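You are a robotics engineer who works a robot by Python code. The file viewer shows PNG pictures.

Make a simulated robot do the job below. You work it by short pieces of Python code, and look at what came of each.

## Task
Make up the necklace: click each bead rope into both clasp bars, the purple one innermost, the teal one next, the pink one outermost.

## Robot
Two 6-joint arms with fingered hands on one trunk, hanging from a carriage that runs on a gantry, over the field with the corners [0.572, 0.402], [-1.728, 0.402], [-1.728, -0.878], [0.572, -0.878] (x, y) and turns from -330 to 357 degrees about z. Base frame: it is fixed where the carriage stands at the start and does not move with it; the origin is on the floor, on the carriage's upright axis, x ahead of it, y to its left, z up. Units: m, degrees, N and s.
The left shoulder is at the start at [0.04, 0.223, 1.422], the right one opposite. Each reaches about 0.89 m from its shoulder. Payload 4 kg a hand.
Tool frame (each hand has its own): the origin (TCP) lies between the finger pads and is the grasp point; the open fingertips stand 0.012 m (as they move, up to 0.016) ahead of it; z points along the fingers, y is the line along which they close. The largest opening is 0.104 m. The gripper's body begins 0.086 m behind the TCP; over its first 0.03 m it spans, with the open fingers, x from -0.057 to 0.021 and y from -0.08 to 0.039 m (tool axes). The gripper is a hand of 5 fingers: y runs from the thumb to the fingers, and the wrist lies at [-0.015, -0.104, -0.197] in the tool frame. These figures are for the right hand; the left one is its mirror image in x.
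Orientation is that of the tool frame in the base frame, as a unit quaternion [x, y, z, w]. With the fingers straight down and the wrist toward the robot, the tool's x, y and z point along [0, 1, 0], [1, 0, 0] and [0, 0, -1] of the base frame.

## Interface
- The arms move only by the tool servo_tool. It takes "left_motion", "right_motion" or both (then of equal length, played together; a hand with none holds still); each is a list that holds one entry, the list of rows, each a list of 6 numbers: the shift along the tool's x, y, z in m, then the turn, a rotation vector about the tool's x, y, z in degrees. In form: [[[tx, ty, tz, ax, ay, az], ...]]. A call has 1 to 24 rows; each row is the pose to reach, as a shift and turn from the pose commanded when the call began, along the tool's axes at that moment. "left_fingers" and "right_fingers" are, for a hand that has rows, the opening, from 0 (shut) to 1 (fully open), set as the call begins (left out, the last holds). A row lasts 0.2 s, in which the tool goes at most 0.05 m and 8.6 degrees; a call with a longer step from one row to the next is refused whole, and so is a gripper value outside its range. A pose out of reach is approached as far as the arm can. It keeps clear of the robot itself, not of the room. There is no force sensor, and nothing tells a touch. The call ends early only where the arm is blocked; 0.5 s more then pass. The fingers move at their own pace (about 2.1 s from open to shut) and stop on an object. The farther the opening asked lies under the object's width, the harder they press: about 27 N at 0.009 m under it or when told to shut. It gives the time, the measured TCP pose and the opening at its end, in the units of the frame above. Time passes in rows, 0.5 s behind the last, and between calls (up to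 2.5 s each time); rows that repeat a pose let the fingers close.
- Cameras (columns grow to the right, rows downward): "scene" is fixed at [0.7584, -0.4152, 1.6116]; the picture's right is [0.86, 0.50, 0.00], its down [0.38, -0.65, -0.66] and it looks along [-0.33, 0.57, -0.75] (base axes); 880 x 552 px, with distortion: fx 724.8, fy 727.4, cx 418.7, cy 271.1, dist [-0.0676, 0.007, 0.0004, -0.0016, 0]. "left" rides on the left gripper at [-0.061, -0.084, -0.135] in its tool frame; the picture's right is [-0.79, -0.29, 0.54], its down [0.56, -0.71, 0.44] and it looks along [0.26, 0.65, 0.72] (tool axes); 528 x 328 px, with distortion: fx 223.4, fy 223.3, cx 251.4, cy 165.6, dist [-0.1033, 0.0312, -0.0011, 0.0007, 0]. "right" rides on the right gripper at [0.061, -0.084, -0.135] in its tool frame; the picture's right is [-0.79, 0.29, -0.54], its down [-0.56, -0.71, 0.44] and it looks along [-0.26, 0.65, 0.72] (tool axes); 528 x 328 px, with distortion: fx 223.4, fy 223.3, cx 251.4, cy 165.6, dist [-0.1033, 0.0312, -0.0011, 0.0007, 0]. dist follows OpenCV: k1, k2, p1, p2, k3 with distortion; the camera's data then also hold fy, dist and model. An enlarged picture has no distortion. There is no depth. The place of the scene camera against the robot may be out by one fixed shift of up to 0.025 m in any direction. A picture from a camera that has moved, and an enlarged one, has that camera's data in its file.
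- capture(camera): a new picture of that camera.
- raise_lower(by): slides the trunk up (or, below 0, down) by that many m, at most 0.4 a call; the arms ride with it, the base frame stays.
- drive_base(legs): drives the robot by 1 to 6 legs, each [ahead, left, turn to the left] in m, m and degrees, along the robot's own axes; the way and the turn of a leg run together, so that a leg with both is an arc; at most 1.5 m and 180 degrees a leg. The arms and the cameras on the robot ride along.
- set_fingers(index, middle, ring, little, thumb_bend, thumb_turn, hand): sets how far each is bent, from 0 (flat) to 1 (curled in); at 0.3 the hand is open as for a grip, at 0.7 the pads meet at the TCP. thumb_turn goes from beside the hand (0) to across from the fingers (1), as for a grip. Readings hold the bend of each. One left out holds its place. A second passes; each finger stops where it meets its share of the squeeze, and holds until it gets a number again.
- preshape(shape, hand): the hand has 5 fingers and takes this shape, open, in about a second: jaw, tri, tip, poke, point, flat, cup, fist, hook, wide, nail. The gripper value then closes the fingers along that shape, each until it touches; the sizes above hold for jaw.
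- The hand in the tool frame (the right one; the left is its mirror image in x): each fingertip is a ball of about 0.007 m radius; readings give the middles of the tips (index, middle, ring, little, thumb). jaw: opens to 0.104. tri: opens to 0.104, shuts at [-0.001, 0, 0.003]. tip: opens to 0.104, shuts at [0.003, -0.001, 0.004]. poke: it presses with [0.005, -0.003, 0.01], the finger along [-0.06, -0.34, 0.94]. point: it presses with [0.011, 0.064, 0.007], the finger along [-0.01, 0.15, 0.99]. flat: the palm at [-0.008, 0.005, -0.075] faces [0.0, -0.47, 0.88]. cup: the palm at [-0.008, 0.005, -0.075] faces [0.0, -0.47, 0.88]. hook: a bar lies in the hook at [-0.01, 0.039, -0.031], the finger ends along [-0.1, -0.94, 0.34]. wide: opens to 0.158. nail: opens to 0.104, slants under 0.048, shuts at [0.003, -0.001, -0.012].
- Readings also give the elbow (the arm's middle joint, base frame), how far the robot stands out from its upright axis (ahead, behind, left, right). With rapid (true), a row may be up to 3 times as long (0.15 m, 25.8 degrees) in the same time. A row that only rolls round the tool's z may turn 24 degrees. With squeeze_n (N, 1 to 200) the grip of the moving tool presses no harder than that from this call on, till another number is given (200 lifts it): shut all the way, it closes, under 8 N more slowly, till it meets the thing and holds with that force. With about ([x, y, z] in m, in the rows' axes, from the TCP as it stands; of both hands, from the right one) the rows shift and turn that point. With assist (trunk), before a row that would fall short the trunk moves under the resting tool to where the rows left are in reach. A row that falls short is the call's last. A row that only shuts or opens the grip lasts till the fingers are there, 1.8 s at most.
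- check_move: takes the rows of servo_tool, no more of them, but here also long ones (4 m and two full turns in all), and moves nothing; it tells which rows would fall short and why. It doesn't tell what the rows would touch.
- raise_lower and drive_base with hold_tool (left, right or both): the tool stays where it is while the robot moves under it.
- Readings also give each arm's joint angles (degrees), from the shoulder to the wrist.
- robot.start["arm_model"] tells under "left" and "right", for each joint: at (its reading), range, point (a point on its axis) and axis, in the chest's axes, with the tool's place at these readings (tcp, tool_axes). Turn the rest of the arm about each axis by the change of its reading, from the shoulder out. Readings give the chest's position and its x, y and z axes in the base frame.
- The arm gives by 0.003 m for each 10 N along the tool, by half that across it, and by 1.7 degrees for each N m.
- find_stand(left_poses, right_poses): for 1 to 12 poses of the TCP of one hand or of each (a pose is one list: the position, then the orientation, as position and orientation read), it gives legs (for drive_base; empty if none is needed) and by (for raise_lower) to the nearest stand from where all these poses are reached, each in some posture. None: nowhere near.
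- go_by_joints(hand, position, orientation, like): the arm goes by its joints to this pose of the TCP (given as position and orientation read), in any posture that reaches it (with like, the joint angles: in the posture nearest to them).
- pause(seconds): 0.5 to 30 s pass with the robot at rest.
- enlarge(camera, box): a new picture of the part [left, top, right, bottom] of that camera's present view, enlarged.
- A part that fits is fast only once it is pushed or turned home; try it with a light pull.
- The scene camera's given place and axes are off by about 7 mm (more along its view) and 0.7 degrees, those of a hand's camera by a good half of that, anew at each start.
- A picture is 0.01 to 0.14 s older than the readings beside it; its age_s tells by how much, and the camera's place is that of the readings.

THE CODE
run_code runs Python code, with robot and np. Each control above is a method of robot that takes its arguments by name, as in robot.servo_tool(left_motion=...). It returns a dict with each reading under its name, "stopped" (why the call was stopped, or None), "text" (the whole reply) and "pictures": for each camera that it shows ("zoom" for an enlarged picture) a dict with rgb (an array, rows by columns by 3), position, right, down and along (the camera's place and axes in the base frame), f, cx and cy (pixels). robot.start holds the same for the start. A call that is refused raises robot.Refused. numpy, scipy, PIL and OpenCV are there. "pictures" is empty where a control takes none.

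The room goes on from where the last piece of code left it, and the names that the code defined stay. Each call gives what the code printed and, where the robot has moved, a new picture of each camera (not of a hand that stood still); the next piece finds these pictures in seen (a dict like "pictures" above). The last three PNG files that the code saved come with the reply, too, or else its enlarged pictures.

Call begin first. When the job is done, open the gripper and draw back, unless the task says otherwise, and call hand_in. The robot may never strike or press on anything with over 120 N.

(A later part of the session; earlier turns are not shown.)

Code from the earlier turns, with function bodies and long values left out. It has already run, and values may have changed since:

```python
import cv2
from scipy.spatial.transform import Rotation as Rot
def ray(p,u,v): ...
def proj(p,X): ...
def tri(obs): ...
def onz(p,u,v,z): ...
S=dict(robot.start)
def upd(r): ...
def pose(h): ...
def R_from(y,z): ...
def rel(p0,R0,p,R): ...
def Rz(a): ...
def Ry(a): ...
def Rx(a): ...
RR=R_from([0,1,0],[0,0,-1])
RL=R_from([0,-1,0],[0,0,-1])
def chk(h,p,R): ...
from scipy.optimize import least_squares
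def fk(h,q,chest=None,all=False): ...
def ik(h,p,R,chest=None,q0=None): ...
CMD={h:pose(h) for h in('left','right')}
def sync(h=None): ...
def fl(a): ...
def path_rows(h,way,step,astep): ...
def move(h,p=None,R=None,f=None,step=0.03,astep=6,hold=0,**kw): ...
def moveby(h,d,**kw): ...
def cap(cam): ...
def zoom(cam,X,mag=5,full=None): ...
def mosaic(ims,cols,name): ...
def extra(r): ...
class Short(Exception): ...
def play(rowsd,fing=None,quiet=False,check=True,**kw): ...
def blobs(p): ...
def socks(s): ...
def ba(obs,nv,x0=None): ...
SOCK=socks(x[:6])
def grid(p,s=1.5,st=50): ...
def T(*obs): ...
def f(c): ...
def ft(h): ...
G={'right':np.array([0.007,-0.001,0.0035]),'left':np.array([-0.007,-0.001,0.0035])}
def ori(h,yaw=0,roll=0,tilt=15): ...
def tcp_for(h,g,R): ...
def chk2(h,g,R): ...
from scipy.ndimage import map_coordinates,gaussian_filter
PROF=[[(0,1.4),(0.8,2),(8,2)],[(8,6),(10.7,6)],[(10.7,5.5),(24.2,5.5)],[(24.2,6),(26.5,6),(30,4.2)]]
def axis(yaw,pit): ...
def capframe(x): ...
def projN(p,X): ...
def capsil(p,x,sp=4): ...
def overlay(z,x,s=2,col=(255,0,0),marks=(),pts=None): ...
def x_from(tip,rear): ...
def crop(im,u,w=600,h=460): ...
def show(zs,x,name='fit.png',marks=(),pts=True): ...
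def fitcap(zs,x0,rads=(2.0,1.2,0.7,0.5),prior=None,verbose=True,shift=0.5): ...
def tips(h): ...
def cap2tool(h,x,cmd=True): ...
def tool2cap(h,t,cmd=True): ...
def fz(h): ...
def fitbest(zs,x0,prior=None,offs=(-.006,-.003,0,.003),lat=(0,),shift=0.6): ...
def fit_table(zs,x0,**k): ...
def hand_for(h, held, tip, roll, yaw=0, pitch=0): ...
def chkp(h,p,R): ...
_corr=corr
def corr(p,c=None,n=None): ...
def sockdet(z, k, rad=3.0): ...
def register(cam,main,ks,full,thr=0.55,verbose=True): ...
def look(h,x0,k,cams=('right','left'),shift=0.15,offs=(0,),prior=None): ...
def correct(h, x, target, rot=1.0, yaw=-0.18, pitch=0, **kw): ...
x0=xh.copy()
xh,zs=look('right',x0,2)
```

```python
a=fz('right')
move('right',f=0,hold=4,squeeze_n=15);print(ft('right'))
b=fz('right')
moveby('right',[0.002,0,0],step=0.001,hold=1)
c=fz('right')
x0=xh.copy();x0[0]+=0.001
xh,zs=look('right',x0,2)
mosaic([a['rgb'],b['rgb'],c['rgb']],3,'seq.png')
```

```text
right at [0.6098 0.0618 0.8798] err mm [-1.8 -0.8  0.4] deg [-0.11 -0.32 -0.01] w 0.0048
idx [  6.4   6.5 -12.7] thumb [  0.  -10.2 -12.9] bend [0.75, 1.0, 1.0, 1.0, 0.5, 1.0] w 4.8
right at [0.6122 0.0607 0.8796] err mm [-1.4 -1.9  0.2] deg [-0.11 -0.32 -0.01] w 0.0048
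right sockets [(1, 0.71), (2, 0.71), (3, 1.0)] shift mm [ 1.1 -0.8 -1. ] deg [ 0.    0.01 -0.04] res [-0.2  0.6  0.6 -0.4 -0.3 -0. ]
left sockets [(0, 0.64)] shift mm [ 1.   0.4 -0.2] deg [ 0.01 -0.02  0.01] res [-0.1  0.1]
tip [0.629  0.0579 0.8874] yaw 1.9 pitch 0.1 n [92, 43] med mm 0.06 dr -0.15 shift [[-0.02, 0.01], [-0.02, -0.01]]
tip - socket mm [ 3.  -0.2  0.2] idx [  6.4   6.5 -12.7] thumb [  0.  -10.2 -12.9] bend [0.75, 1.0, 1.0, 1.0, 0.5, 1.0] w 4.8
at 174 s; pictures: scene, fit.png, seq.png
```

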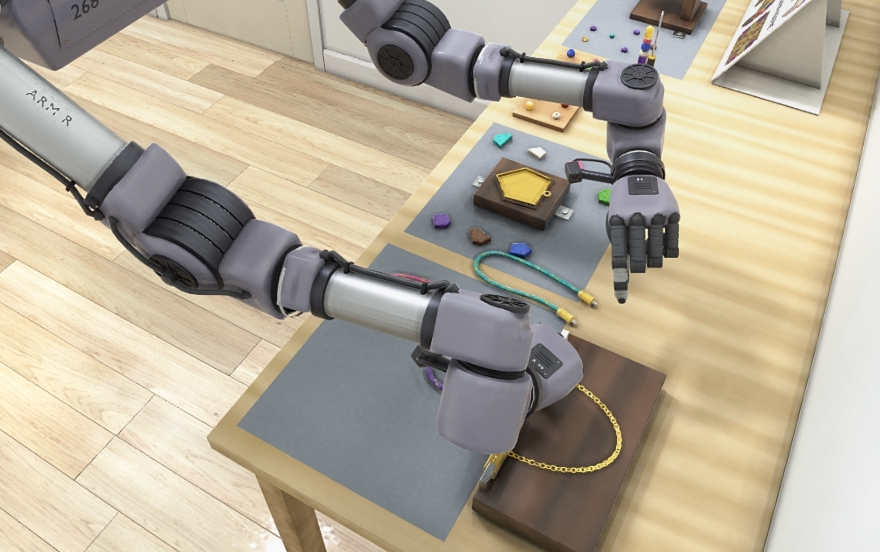

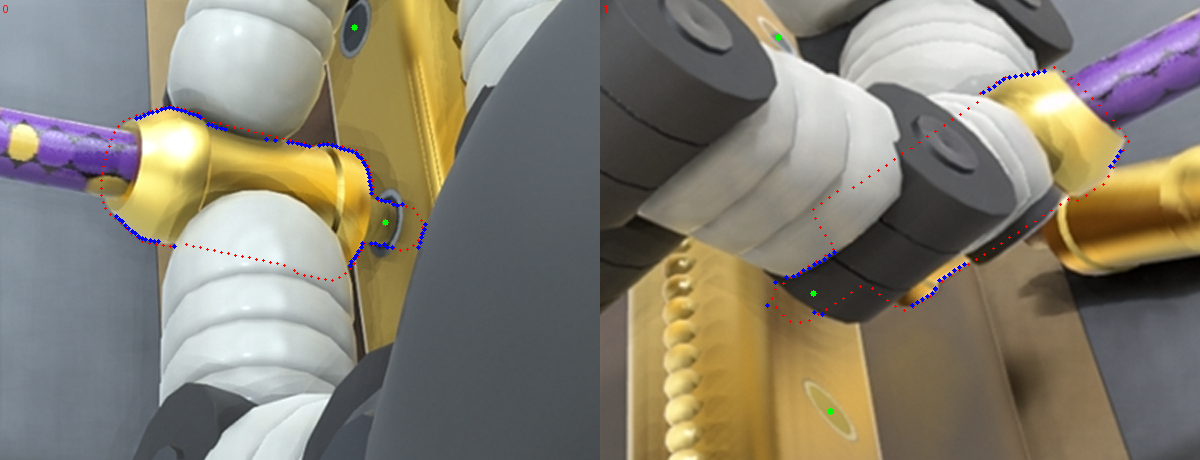

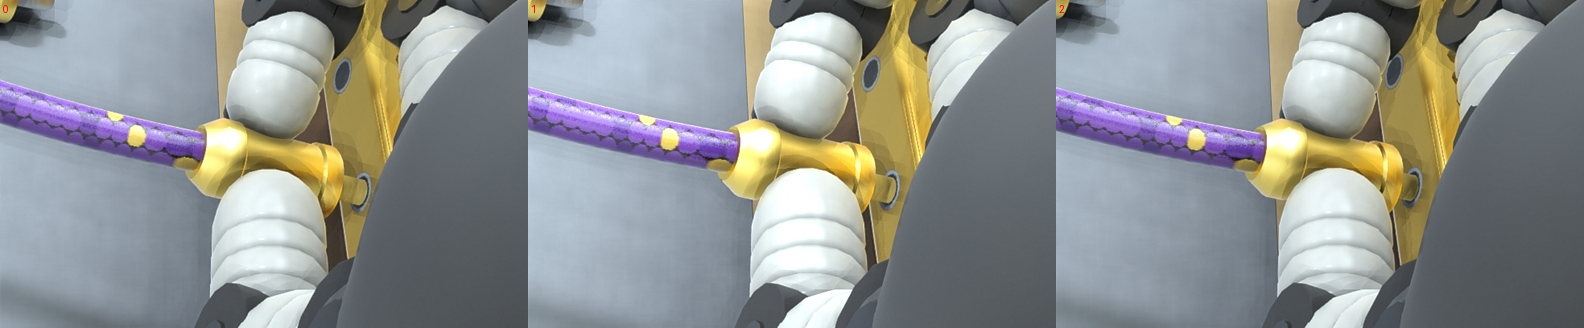

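```python
seq=[]
for i in range(3):
    moveby('right',[0.002,0,0],step=0.001,hold=1)
    seq.append(fz('right'))
    x0=xh.copy();x0[0]+=0.0012
    xh,zs=look('right',x0,2)
mosaic([s['rgb'] for s in seq],3,'seq.png')
```

```text
right at [0.6138 0.0613 0.8777] err mm [-1.8 -1.3 -1.7] deg [-0.07 -0.11  0.13] w 0.0048
right sockets [(2, 0.71), (3, 1.0)] shift mm [ 0.8 -0.5  0.4] deg [ 0.06  0.   -0.09] res [ 1.  -0.1 -0.7  0.1]
left sockets [(0, 0.66)] shift mm [ 0.6 -0.2  0.9] deg [-0.02  0.    0.01] res [-0.1 -0.1]
tip [0.6297 0.0564 0.8894] yaw -2.6 pitch 8.3 n [83, 35] med mm 0.06 dr -0.15 shift [[-0.04, 0.02], [-0.04, -0.03]]
tip - socket mm [ 3.7 -1.7  2.2] idx [  6.4   6.5 -12.7] thumb [  0.  -11.1 -14.1] bend [0.75, 1.0, 1.0, 1.0, 0.5, 1.0] w 4.8
right at [0.614  0.0615 0.8781] err mm [-3.6 -1.1 -1.3] deg [-0.06  0.    0.14] w 0.0048
right sockets [(2, 0.7), (3, 1.0)] shift mm [ 0.8 -0.6  0.2] deg [ 0.05  0.   -0.07] res [ 0.8 -0.1 -0.5  0.1]
left sockets [(0, 0.66)] shift mm [ 0.6 -0.2  0.9] deg [-0.02  0.    0.01] res [-0.1 -0.1]
tip [0.6299 0.0563 0.8895] yaw -3.0 pitch 7.6 n [83, 32] med mm 0.07 dr -0.18 shift [[-0.05, 0.02], [-0.05, -0.02]]
tip - socket mm [ 3.9 -1.9  2.3] idx [  6.4   6.5 -12.7] thumb [  0.  -11.1 -14.1] bend [0.75, 1.0, 1.0, 1.0, 0.5, 1.0] w 4.8
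right at [0.6173 0.0598 0.8796] err mm [-2.3 -2.8  0.2] deg [-0.06  0.    0.14] w 0.0048
right sockets [(3, 1.0)] shift mm [-0.3  0.6 -0. ] deg [-0. -0. -0.] res [-0. -0.]
left sockets [(0, 0.66)] shift mm [ 0.6 -0.2  0.8] deg [-0.02  0.    0.01] res [-0.1 -0.1]
tip [0.6333 0.0554 0.8904] yaw -5.2 pitch 7.3 n [57, 37] med mm 0.11 dr -0.08 shift [[-0.05, 0.02], [-0.05, -0.01]]
tip - socket mm [ 7.2 -2.7  3.1] idx [  6.4   6.5 -12.7] thumb [  0.  -11.1 -14.1] bend [0.75, 1.0, 1.0, 1.0, 0.5, 1.0] w 4.8
at 178 s; pictures: scene, right, fit.png, seq.png
```

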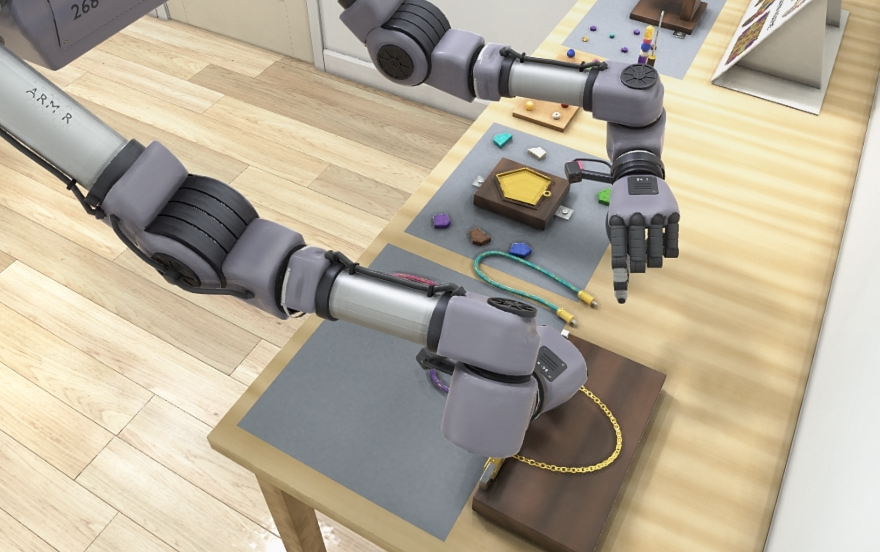

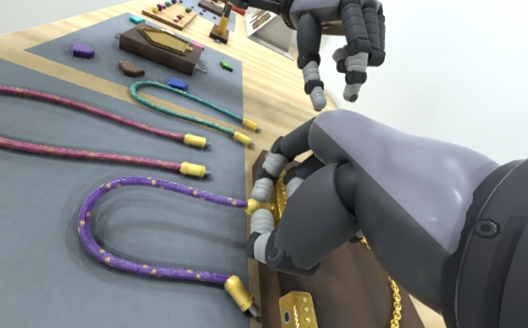

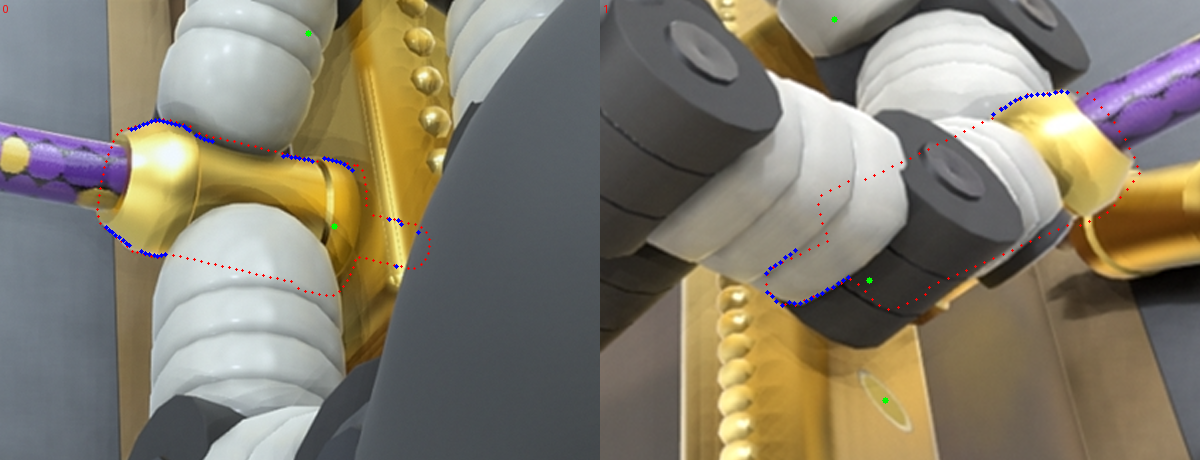

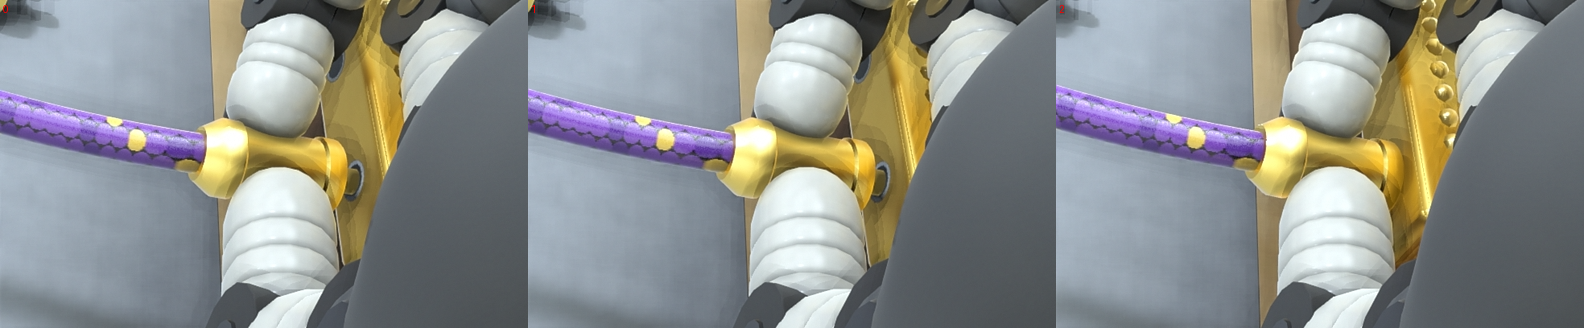

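```python
def depth(k,d0,cams=('right','left'),name='fit.png'):
    x0=np.r_[SOCK[k]+[d0,0,0],-0.003,0];zs=[]
    for c in cams:
        f=cap(c);z=zoom(c,SOCK[k]-[0.008,0,0],6,corr(f))
        if c!='scene': register(c,z,[j for j in range(6) if j not in FILLED and j!=k],f,verbose=False)
        zs.append(z)
    global PROF
    P0=PROF;PROF=[[(7.9,2),(8,2)]]+P0[1:]
    try:
        x=fitbest(zs,x0,offs=(-.002,0,.001),shift=0.3,prior=[.01,.0002,.0002,.03,.03]);show(zs,x,name,marks=[SOCK[k]])
    finally: PROF=P0
    print('depth mm',((x[:3]-SOCK[k])*1000).round(1));return x
FILLED=set()
moveby('right',[0.0015,0,0],step=0.001,hold=1)
x=depth(2,0.008,name='a.png')
move('right',f=0,hold=2,squeeze_n=5)
moveby('right',[-0.006,0,0],step=0.001,hold=1);print(ft('right'))
x=depth(2,0.008,name='b.png')
```

```text
right at [0.6182 0.0609 0.8785] err mm [-2.9 -1.7 -0.9] deg [-0.04  0.11  0.16] w 0.0048
tip [0.634  0.0582 0.8872] yaw -0.4 pitch 0.4 n [58, 19] med mm 0.06 dr -0.17 shift [[-0.06, 0.01], [-0.02, 0.01]]
depth mm [ 8.   0.1 -0.1]
right at [0.6189 0.0613 0.8796] err mm [-2.2 -1.3  0.2] deg [-0.06  0.    0.14] w 0.0045
right at [0.617  0.0609 0.8795] err mm [ 1.9 -1.7  0.1] deg [-0.1  -0.2  -0.11] w 0.0051
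idx [  7.9   8.1 -12.4] thumb [  0.  -12.3 -13.4] bend [0.75, 1.0, 1.0, 1.0, 0.5, 1.0] w 5.1
tip [0.6339 0.0582 0.8873] yaw 0.5 pitch 0.5 n [65, 21] med mm 0.05 dr -0.19 shift [[-0.05, -0.02], [-0.07, -0.09]]
depth mm [7.9 0.1 0. ]
at 181 s; pictures: scene, a.png, b.png
```

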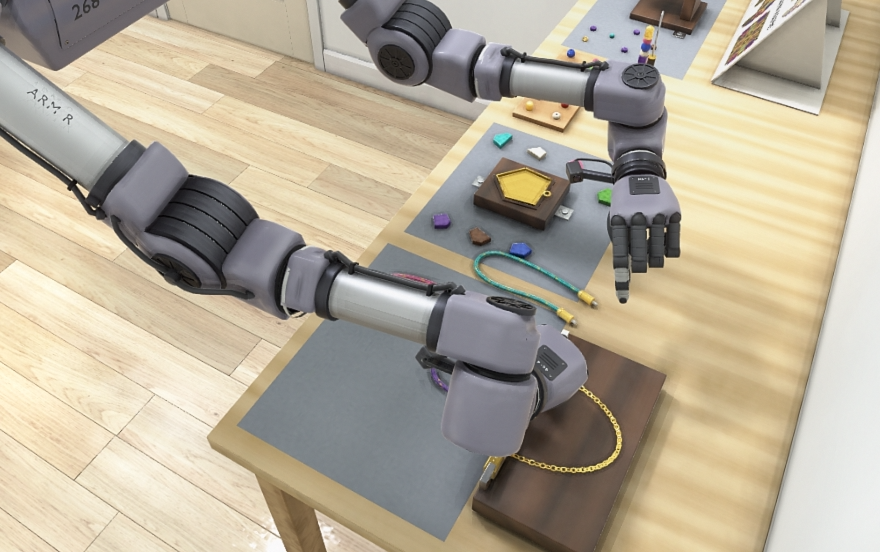

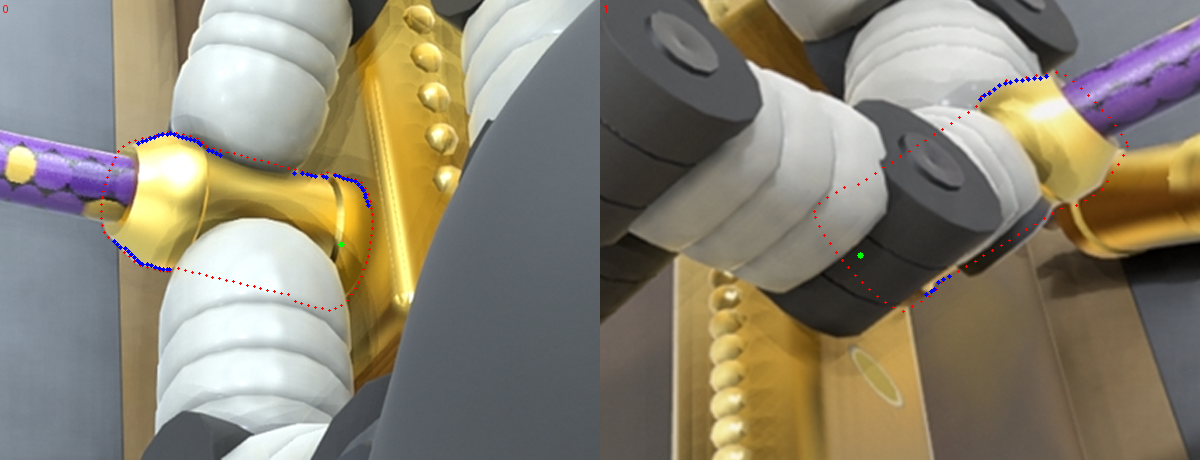

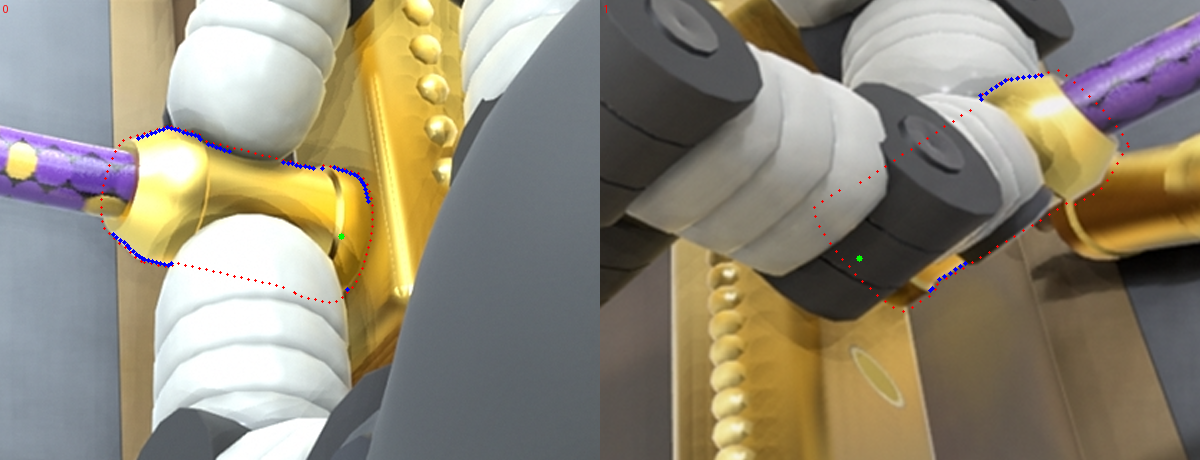

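```python
FILLED.add(2)
moveby('right',[0.002,0,0],step=0.001)
move('right',f=0.22,hold=6);print(ft('right'))
moveby('right',[-0.006,-0.003,0.012],step=0.004)
moveby('right',[-0.02,-0.02,0.05],step=0.015,hold=1)
x=depth(2,0.008,name='a.png',cams=('right','left'))
```

```text
right at [0.6172 0.0608 0.8794] err mm [ 0.1 -1.8 -0. ] deg [-0.08 -0.1   0.02] w 0.0051
right at [0.6168 0.0595 0.8801] err mm [-0.3 -3.1  0.7] deg [-0.08 -0.1   0.02] w 0.0232
idx [  7.7  18.2 -12. ] thumb [ -0.5 -19.4 -12.8] bend [0.72, 0.93, 0.95, 0.96, 0.5, 1.0] w 23.2
right at [0.6099 0.0571 0.8917] err mm [-1.2 -2.5  0.3] deg [-0.09 -0.21  0.  ] w 0.0232
right at [0.5927 0.0368 0.9417] err mm [ 1.6 -2.8  0.3] deg [-0.1  -0.2  -0.11] w 0.0232
tip [0.6342 0.0581 0.8873] yaw 1.0 pitch 0.6 n [20, 68] med mm 0.03 dr -0.26 shift [[-0.09, -0.06], [-0.03, 0.02]]
depth mm [ 8.2 -0.   0. ]
at 186 s; pictures: scene, right, a.png
```

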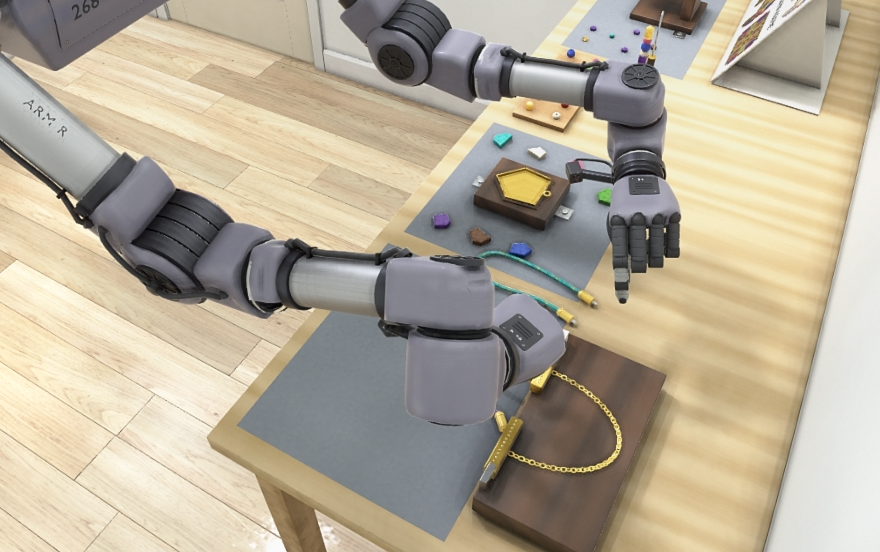

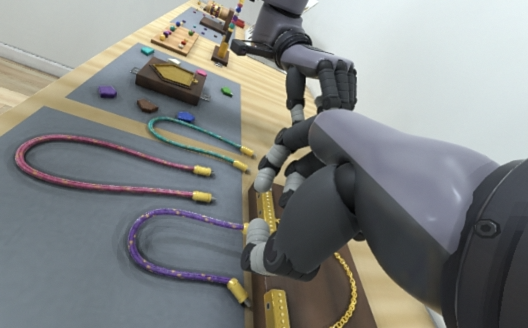

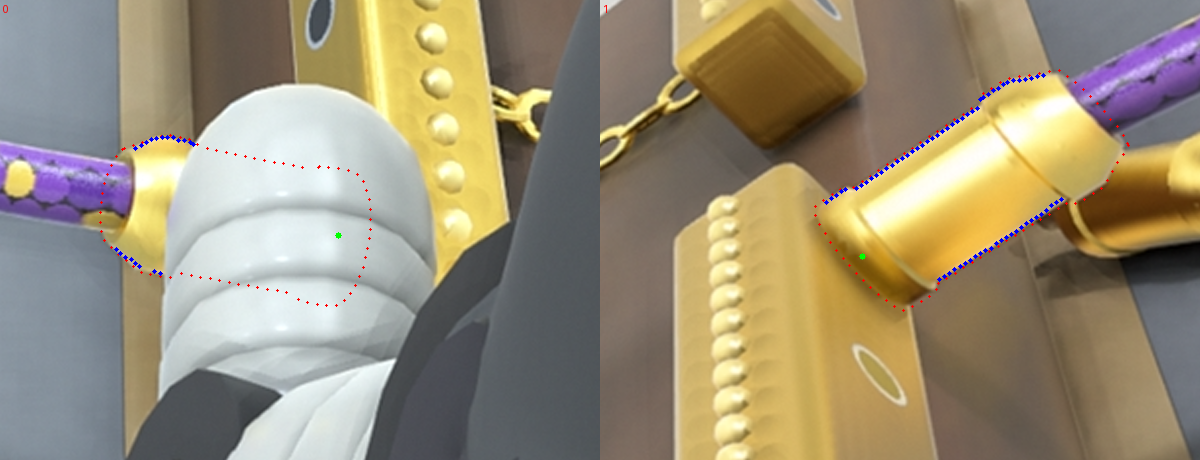

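```python
move('right',[0.60,-0.08,0.95],ori('right',-10,15,15),hold=1)
f1=cap('right');f2=cap('scene');f3=cap('left')
c0=onz(corr(f2),501,422,0.856);print(c0)
zs=[zoom('right',c0,4,corr(f1)),zoom('left',c0,6,corr(f3)),zoom('scene',c0,6,corr(f2))]
mosaic([z['rgb'] for z in zs],2,'seq.png')
```

```text
right at [ 0.5988 -0.0814  0.9489] err mm [-1.2 -1.4 -1.1] deg [ 0.07  0.15 -0.13] w 0.0232
[0.6124 0.006  0.856 ]
at 188 s; pictures: scene, right, seq.png
```

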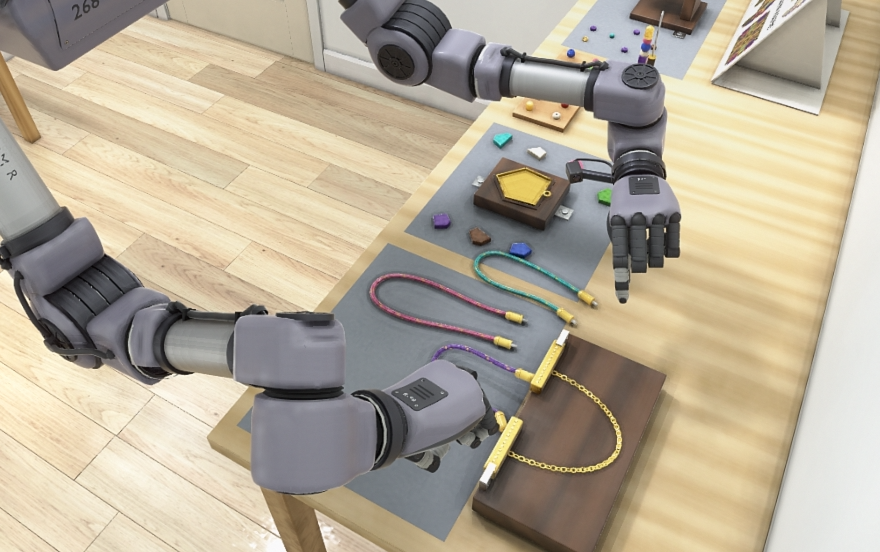

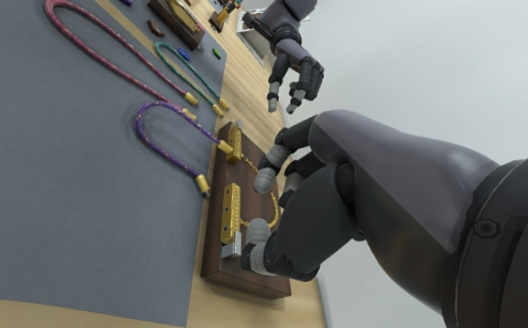

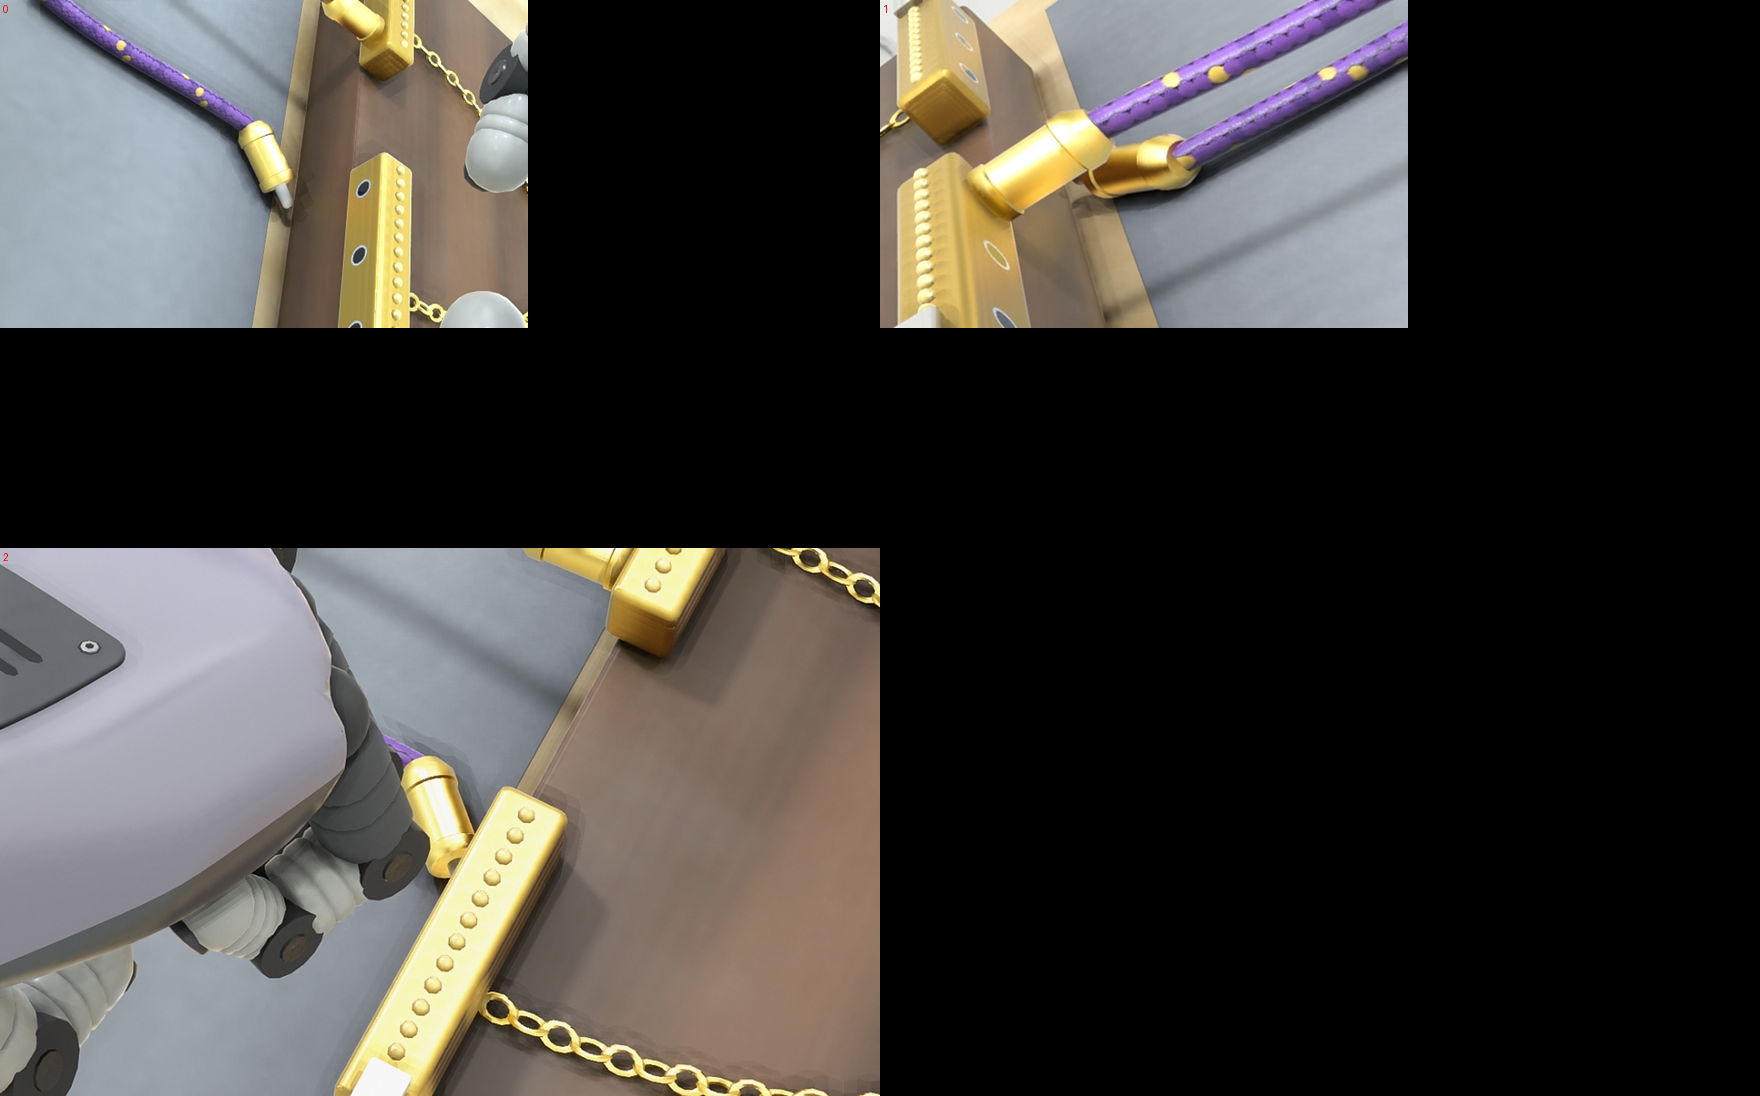

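```python
zr_=corr(zs[0])
print('rope',[onz(zr_,u,v,0.853).round(4) for u,v in[(245,124),(200,92),(120,47),(50,5)]])
x0=x_from(onz(zr_,288,207,0.856),onz(zr_,253,125,0.856));xq=fit_table(zs,x0)
fr=corr(f1);print('loop',[onz(fr,u,v,0.855).round(3) for u,v in[(160,151),(142,132),(139,115),(150,104)]])
upd(robot.preshape(shape='poke',hand='right'));print(S['right_fingertips'])
```

```text
rope [array([0.6025, 0.0175, 0.853 ]), array([0.5836, 0.0185, 0.853 ]), array([0.5542, 0.0158, 0.853 ]), array([0.5313, 0.0147, 0.853 ])]
tip [ 0.6243 -0.0061  0.8555] yaw -46.8 pitch -0.1 n [67, 62, 60] med mm 0.08 dr -0.24 shift [[-0.64, -0.53], [-0.16, 0.01], [0.43, 0.36]]
loop [array([0.545, 0.015, 0.855]), array([0.518, 0.024, 0.855]), array([0.506, 0.044, 0.855]), array([0.51 , 0.075, 0.855])]
[[0.0056, -0.0017, 0.0024], [-0.0108, -0.0041, -0.043], [-0.0267, -0.0069, -0.0504], [-0.0417, -0.0096, -0.0551], [0.0136, 0.0011, -0.0361]]
at 190 s; pictures: scene, right
```

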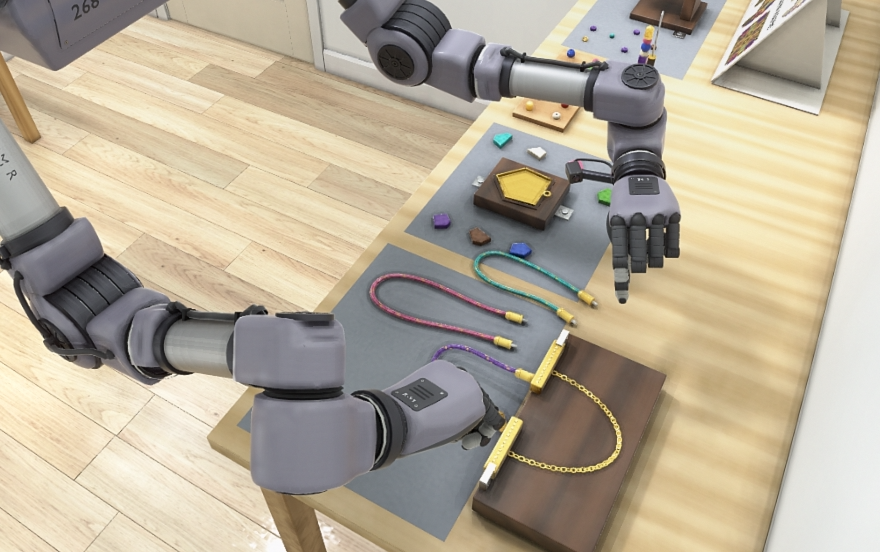

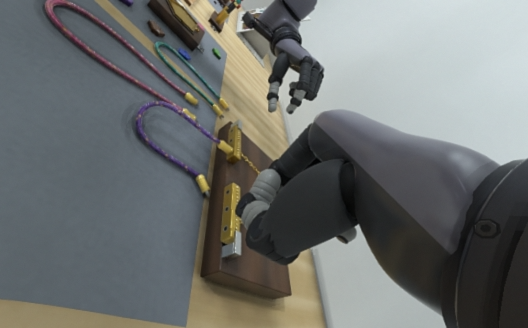

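```python
PK=np.array([0.0056,-0.0017,0.0024])
def pk(h,t,R): return np.array(t)-R.apply(PK*([1,1,1] if h=='right' else [-1,1,1]))
R=ori('right',0,20,22)
move('right',pk('right',[0.577,0.031,0.92],R),R)
move('right',pk('right',[0.577,0.031,0.8595],R),R,step=0.01,hold=1)
a=cap('right');a2=cap('left')
move('right',pk('right',[0.553,-0.04,0.8595],R),R,step=0.008,hold=1)
b=cap('right');b2=cap('left')
moveby('right',[0.0,0.008,0.006],step=0.005)
moveby('right',[0.0,0.0,0.05],step=0.015,hold=2)
mosaic([x['rgb'] for x in (a,b,a2,b2)],2,'seq.png')
```

```text
right at [0.5809 0.0295 0.9233] err mm [-0.4 -1.6 -1.3] deg [-0.22 -0.26  0.17] w 0.0
right at [0.5819 0.0301 0.8636] err mm [ 0.6 -1.  -0.5] deg [-0.22 -0.15  0.18] w 0.0
right at [ 0.5583 -0.0434  0.8644] err mm [ 1.  -3.5  0.3] deg [-0.22 -0.15  0.18] w 0.0
right at [ 0.5577 -0.033   0.8708] err mm [ 0.4 -1.1  0.7] deg [-0.11 -0.15  0.21] w 0.0
right at [ 0.5577 -0.0343  0.9213] err mm [ 0.4 -2.4  1.2] deg [-0.22 -0.15  0.18] w 0.0
at 198 s; pictures: scene, right, seq.png
```

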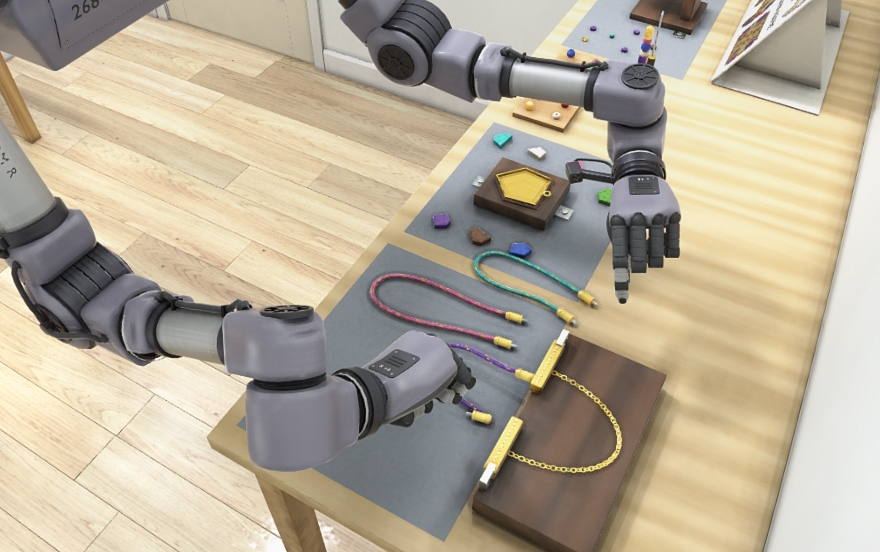

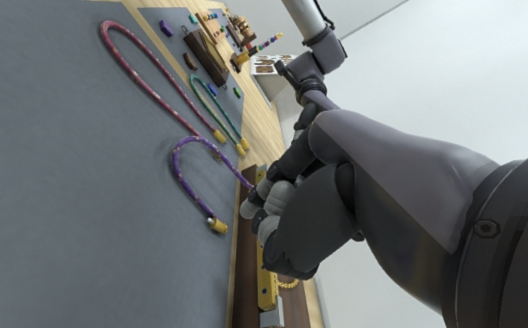

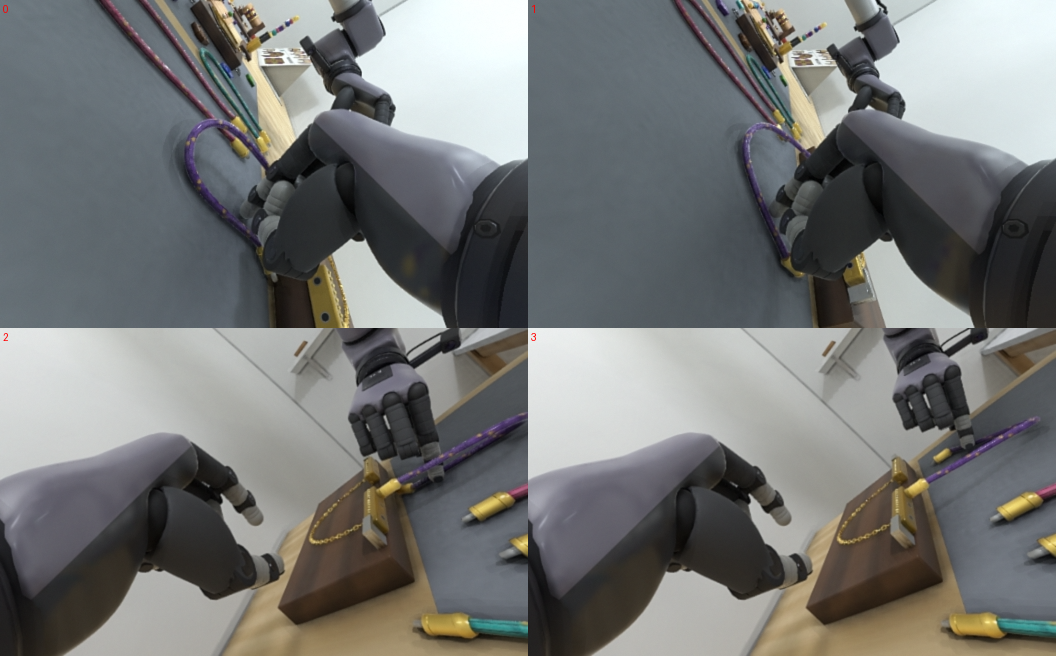

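```python
upd(robot.preshape(shape='nail',hand='right'));move('right',f=0.21,hold=8,quiet=True,squeeze_n=5);print(ft('right'))
move('right',[0.575,-0.03,0.92],ori('right',-5,5,20),hold=1)
f2=corr(cap('scene'));x0=x_from(onz(f2,495,421,0.856),onz(f2,472,415,0.856));print(x0)
zs=[zoom(c,x0[:3]-0.015*axis(*x0[3:]),6,corr(cap(c))) for c in('right','left','scene')]
xq=fit_table(zs,x0,lat=(-.003,0,.003));show(zs,xq)
```

```text
idx [  7.5  17.3 -11.5] thumb [  0.9 -19.3 -12.6] bend [0.72, 0.93, 0.95, 0.96, 0.5, 1.0] w 21.8
right at [ 0.5749 -0.0318  0.9207] err mm [-0.1 -1.8  0.7] deg [-0.04  0.14  0.05] w 0.0219
[0.6057 0.0038 0.856  0.2148 0.    ]
tip [0.6069 0.0048 0.8554] yaw 11.5 pitch 0.0 n [86, 33, 85] med mm 0.08 dr -0.19 shift [[-0.96, -0.44], [-0.88, 0.26], [-0.22, 0.13]]
at 204 s; pictures: scene, right, fit.png
```

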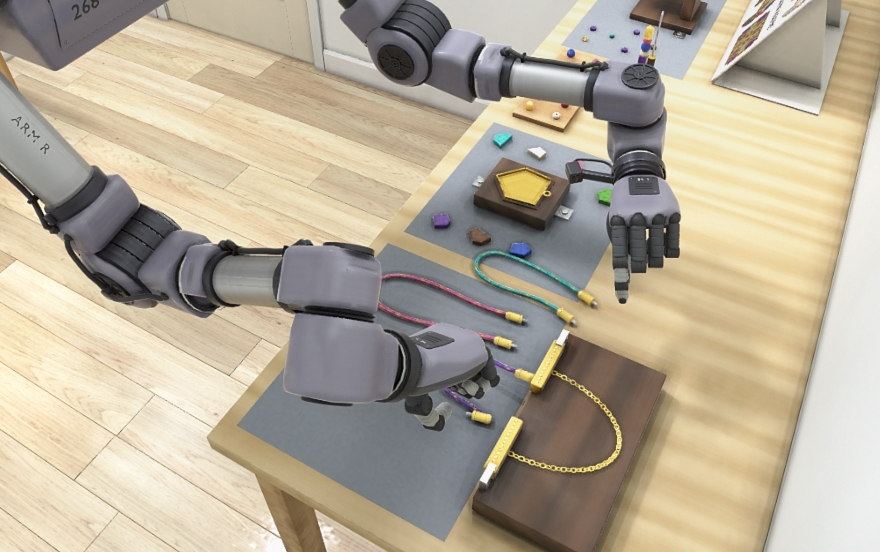

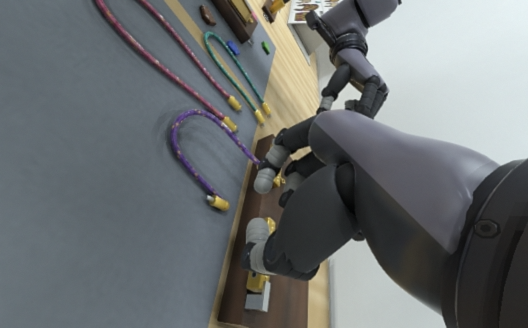

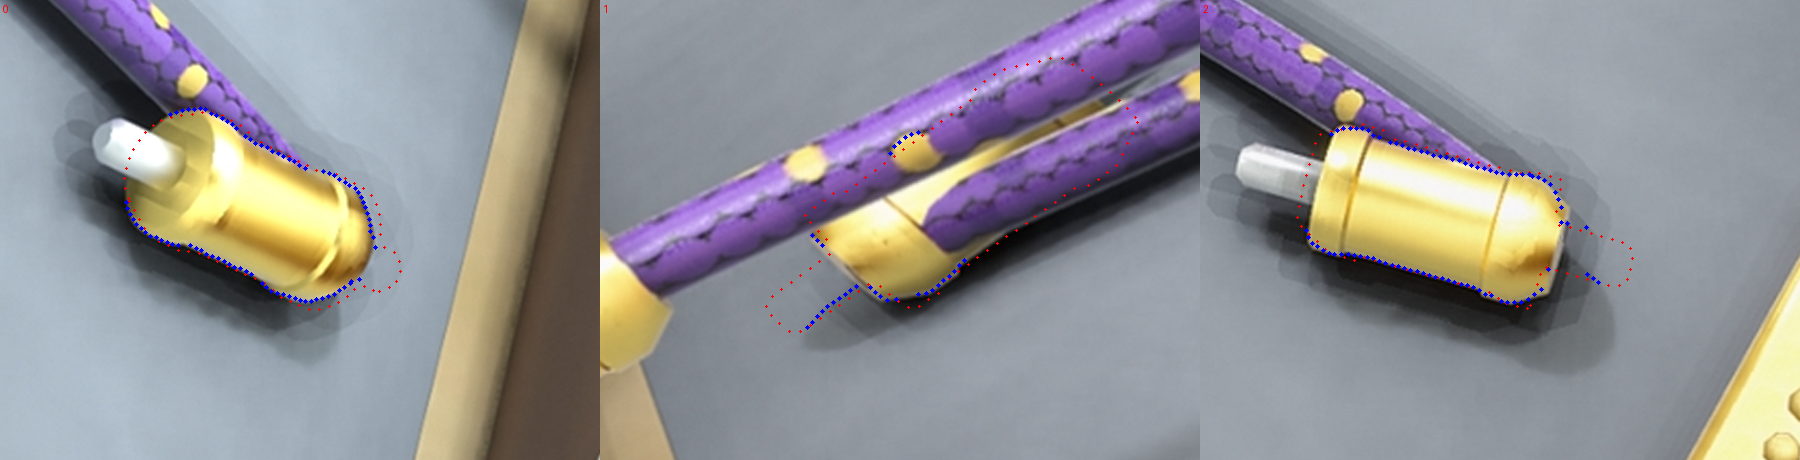

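```python
def ropemask(im,col):
    hsv=cv2.cvtColor(im,cv2.COLOR_RGB2HSV);h,s,v=hsv[...,0].astype(int),hsv[...,1],hsv[...,2]
    rg={'purple':(122,145),'teal':(78,98),'pink':(155,176)}[col]
    return ((h>=rg[0])&(h<=rg[1])&(s>80)&(v>35)).astype(np.uint8)
def topview(z,zp,box=(0.40,0.68,-0.14,0.30),ppm=2500):
    # the picture warped onto the plane z=zp; up = +x, left = +y
    p=corr(z);x0,x1,y0,y1=box;xs=np.arange(x1,x0,-1/ppm);ys=np.arange(y1,y0,-1/ppm)
    X,Y=np.meshgrid(xs,ys,indexing='ij');Pp=np.stack([X,Y,0*X+zp],-1)-p['position']
    d=Pp@p['along'];x=Pp@p['right']/d;y=Pp@p['down']/d
    if 'dist' in p:
        k1,k2,p1,p2,k3=p['dist'];r2=x*x+y*y;f=1+k1*r2+k2*r2*r2;x,y=x*f+2*p1*x*y+p2*(r2+2*x*x),y*f+p1*(r2+2*y*y)+2*p2*x*y
    im=cv2.remap(z['rgb'],np.where(d>0,p['cx']+p['f']*x,-9).astype(np.float32),(p['cy']+p.get('fy',p['f'])*y).astype(np.float32),cv2.INTER_CUBIC)
    for gx in np.arange(np.ceil(x0*50-1e-6),x1*50):
        r=int((x1-gx/50)*ppm);cv2.putText(im,'%d'%(gx*20),(2,r+4),0,.4,(255,0,0),1)
        for gy in np.arange(np.ceil(y0*50-1e-6),y1*50):
            c=int((y1-gy/50)*ppm);cv2.circle(im,(c,r),1,(255,0,0),-1)
            if gx==np.ceil(x0*50-1e-6): cv2.putText(im,'%d'%(gy*20),(c-10,12),0,.4,(255,0,0),1)
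    return im
z1=zoom('right',[0.56,0.03,0.86],2.5,corr(cap('right')));z2=zoom('scene',[0.56,0.03,0.86],4,corr(cap('scene')))
mosaic([topview(z,0.853,(0.48,0.66,-0.06,0.12),4000) for z in (z1,z2)],2,'top.png')
```

```text
at 204 s; pictures: top.png
```

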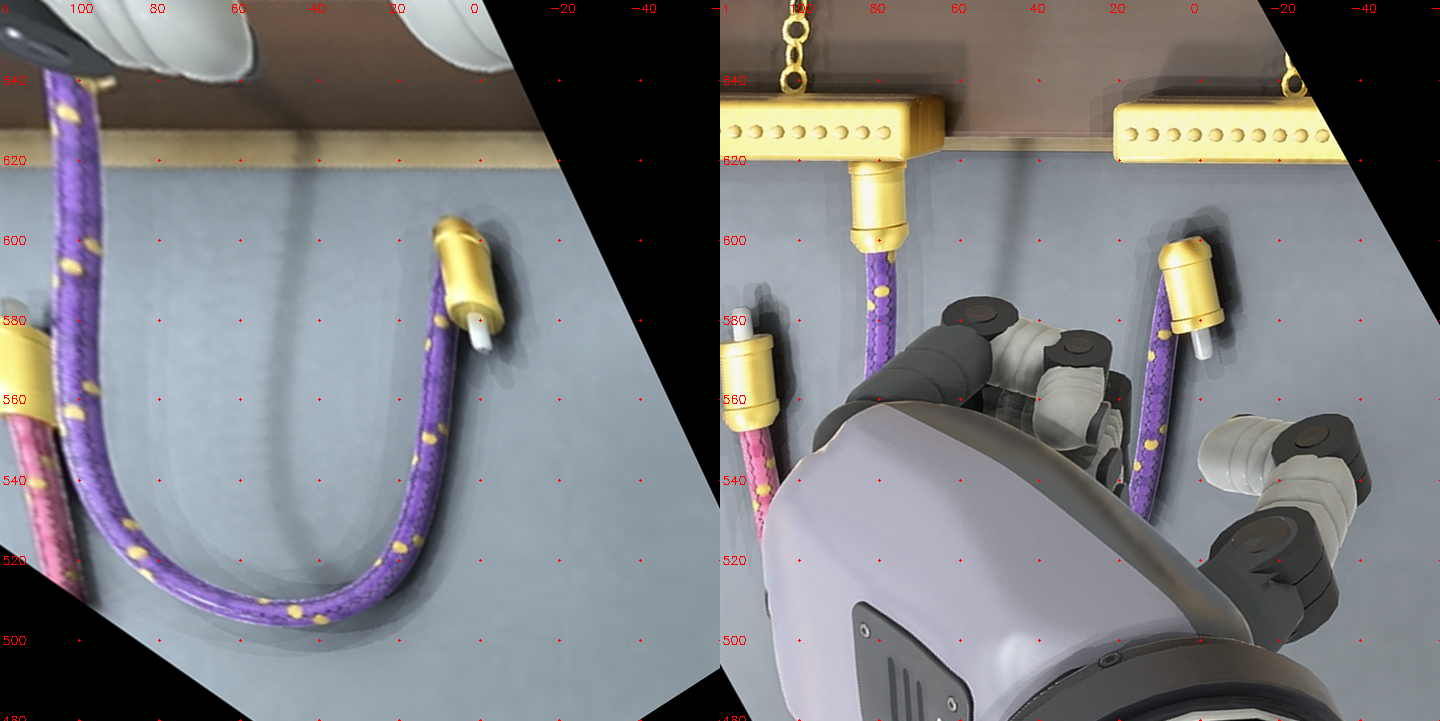

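```python
G['right']=np.array([0.004,-0.0015,-0.0125]);G['left']=G['right']*[-1,1,1]
def orn(h,yaw=0,roll=0,tilt=0):
    s=1 if h=='right' else -1
    return Rz(yaw)*Rx(s*roll)*Ry(-tilt)*Rz(-s*14)*(RR if h=='right' else RL)
move('right',f=0.17,hold=3,quiet=True)
R=orn('right',-3,0,5);g=np.array([0.553,0.0105+0.0015,0.857])
print(chk2('right',g,R))
move('right',tcp_for('right',g+[0,0,0.045],R),R)
move('right',tcp_for('right',g+[0,0,0.004],R),R,step=0.008,hold=1)
a=fz('right')
move('right',tcp_for('right',g+[0,0,-0.001],R),R,step=0.002,hold=1);print(tips('right'))
b=fz('right')
move('right',f=0,hold=3,squeeze_n=5);print(ft('right'))
c=fz('right')
mosaic([x['rgb'] for x in (a,b,c)],3,'seq.png')
```

```text
("right hand would fall short: row 1 (row 1: the arm would meet the robot's body; short by 0.05 m and 11.0 degrees; another posture of the arm reaches the last pose; with a", (array([ 20. , -14.9,   0. ,  83.6,  20. , -86.1, -69.8]), 0.0))
Traceback (most recent call last):
  File "code52", line 9, in <module>
    move('right',tcp_for('right',g+[0,0,0.045],R),R)
    ~~~~^^^^^^^^^^^^^^^^^^^^^^^^^^^^^^^^^^^^^^^^^^^^
  File "code6", line 38, in move
    return play({h:rows},None if f is None else {h:f},**kw)
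  File "code12", line 18, in play
    if 'fall short' in t: raise Short(t)
                          ^^^^^^^^^^^^^^
Short: right hand would fall short: row 2, 3, 4 (row 2: the arm would meet the robot's body; short by 0.006 m and 2.0 degrees; another posture of the arm reaches the last pose; with assist the robot looks for a place from which the rows are in reach)
right fingertips at the last pose, as now bent (base frame): [[0.555, 0.027, 0.902], [0.563, 0.004, 0.938], [0.576, -0.004, 0.947], [0.59, -0.011, 0.955], [0.553, -0.005, 0.903]]
at 205 s; pictures: scene, right
```

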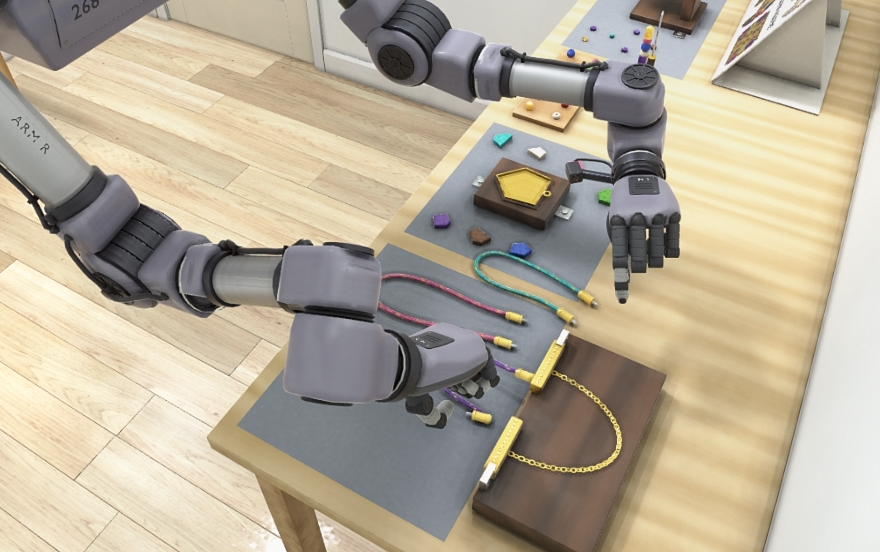

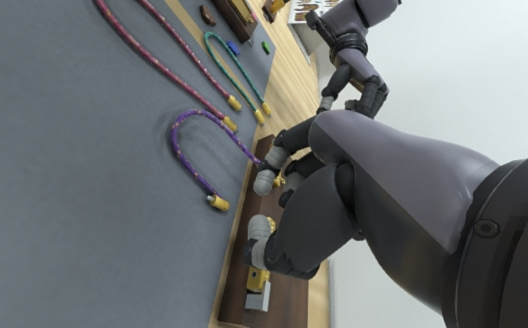

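```python
def drive(dx,dy):
    before={h:pose(h)[0] for h in CMD}
    r=upd(robot.drive_base(legs=[[float(dx),float(dy),0]],hold_tool='both'))
    print(extra(r),S['chest position'],S['right_joint angles'],S['left_joint angles'],{h:((pose(h)[0]-before[h])*1000).round(1) for h in CMD});sync()
drive(-0.01,0.075)
print(chk2('right',g,R))
move('right',tcp_for('right',g+[0,0,0.045],R),R)
move('right',tcp_for('right',g+[0,0,0.005],R),R,step=0.008,hold=1);print(tips('right'))
a=fz('right');b=zoom('left',g,6)
mosaic([x['rgb'] for x in (a,b)],3,'seq.png')
```

```text
[] [0.0174, 0.1518, 1.3309] [20.3, 4.9, 0.0, 97.3, 44.5, -91.3, -79.7] [39.1, -0.9, 0.0, 56.4, 79.7, -68.5, -91.8] {'left': array([ 0.1, -3.8, -0.5]), 'right': array([ 0.2, -2.3, -0.6])}
('every row is in reach', (array([ 21.1,  -4.4,   0. ,  84.3,  30.5, -88.2, -69.9]), 0.0))
right at [0.5574 0.0112 0.8905] err mm [-0.9 -1.   0.6] deg [-0.09  0.29 -0.16] w 0.0173
right at [0.559  0.0118 0.8502] err mm [ 0.7 -0.4  0.3] deg [0.1  0.03 0.08] w 0.0173
(array([0.5558, 0.0288, 0.862 ]), array([ 0.5523, -0.0043,  0.8631]))
at 210 s; pictures: scene, right, seq.png
```

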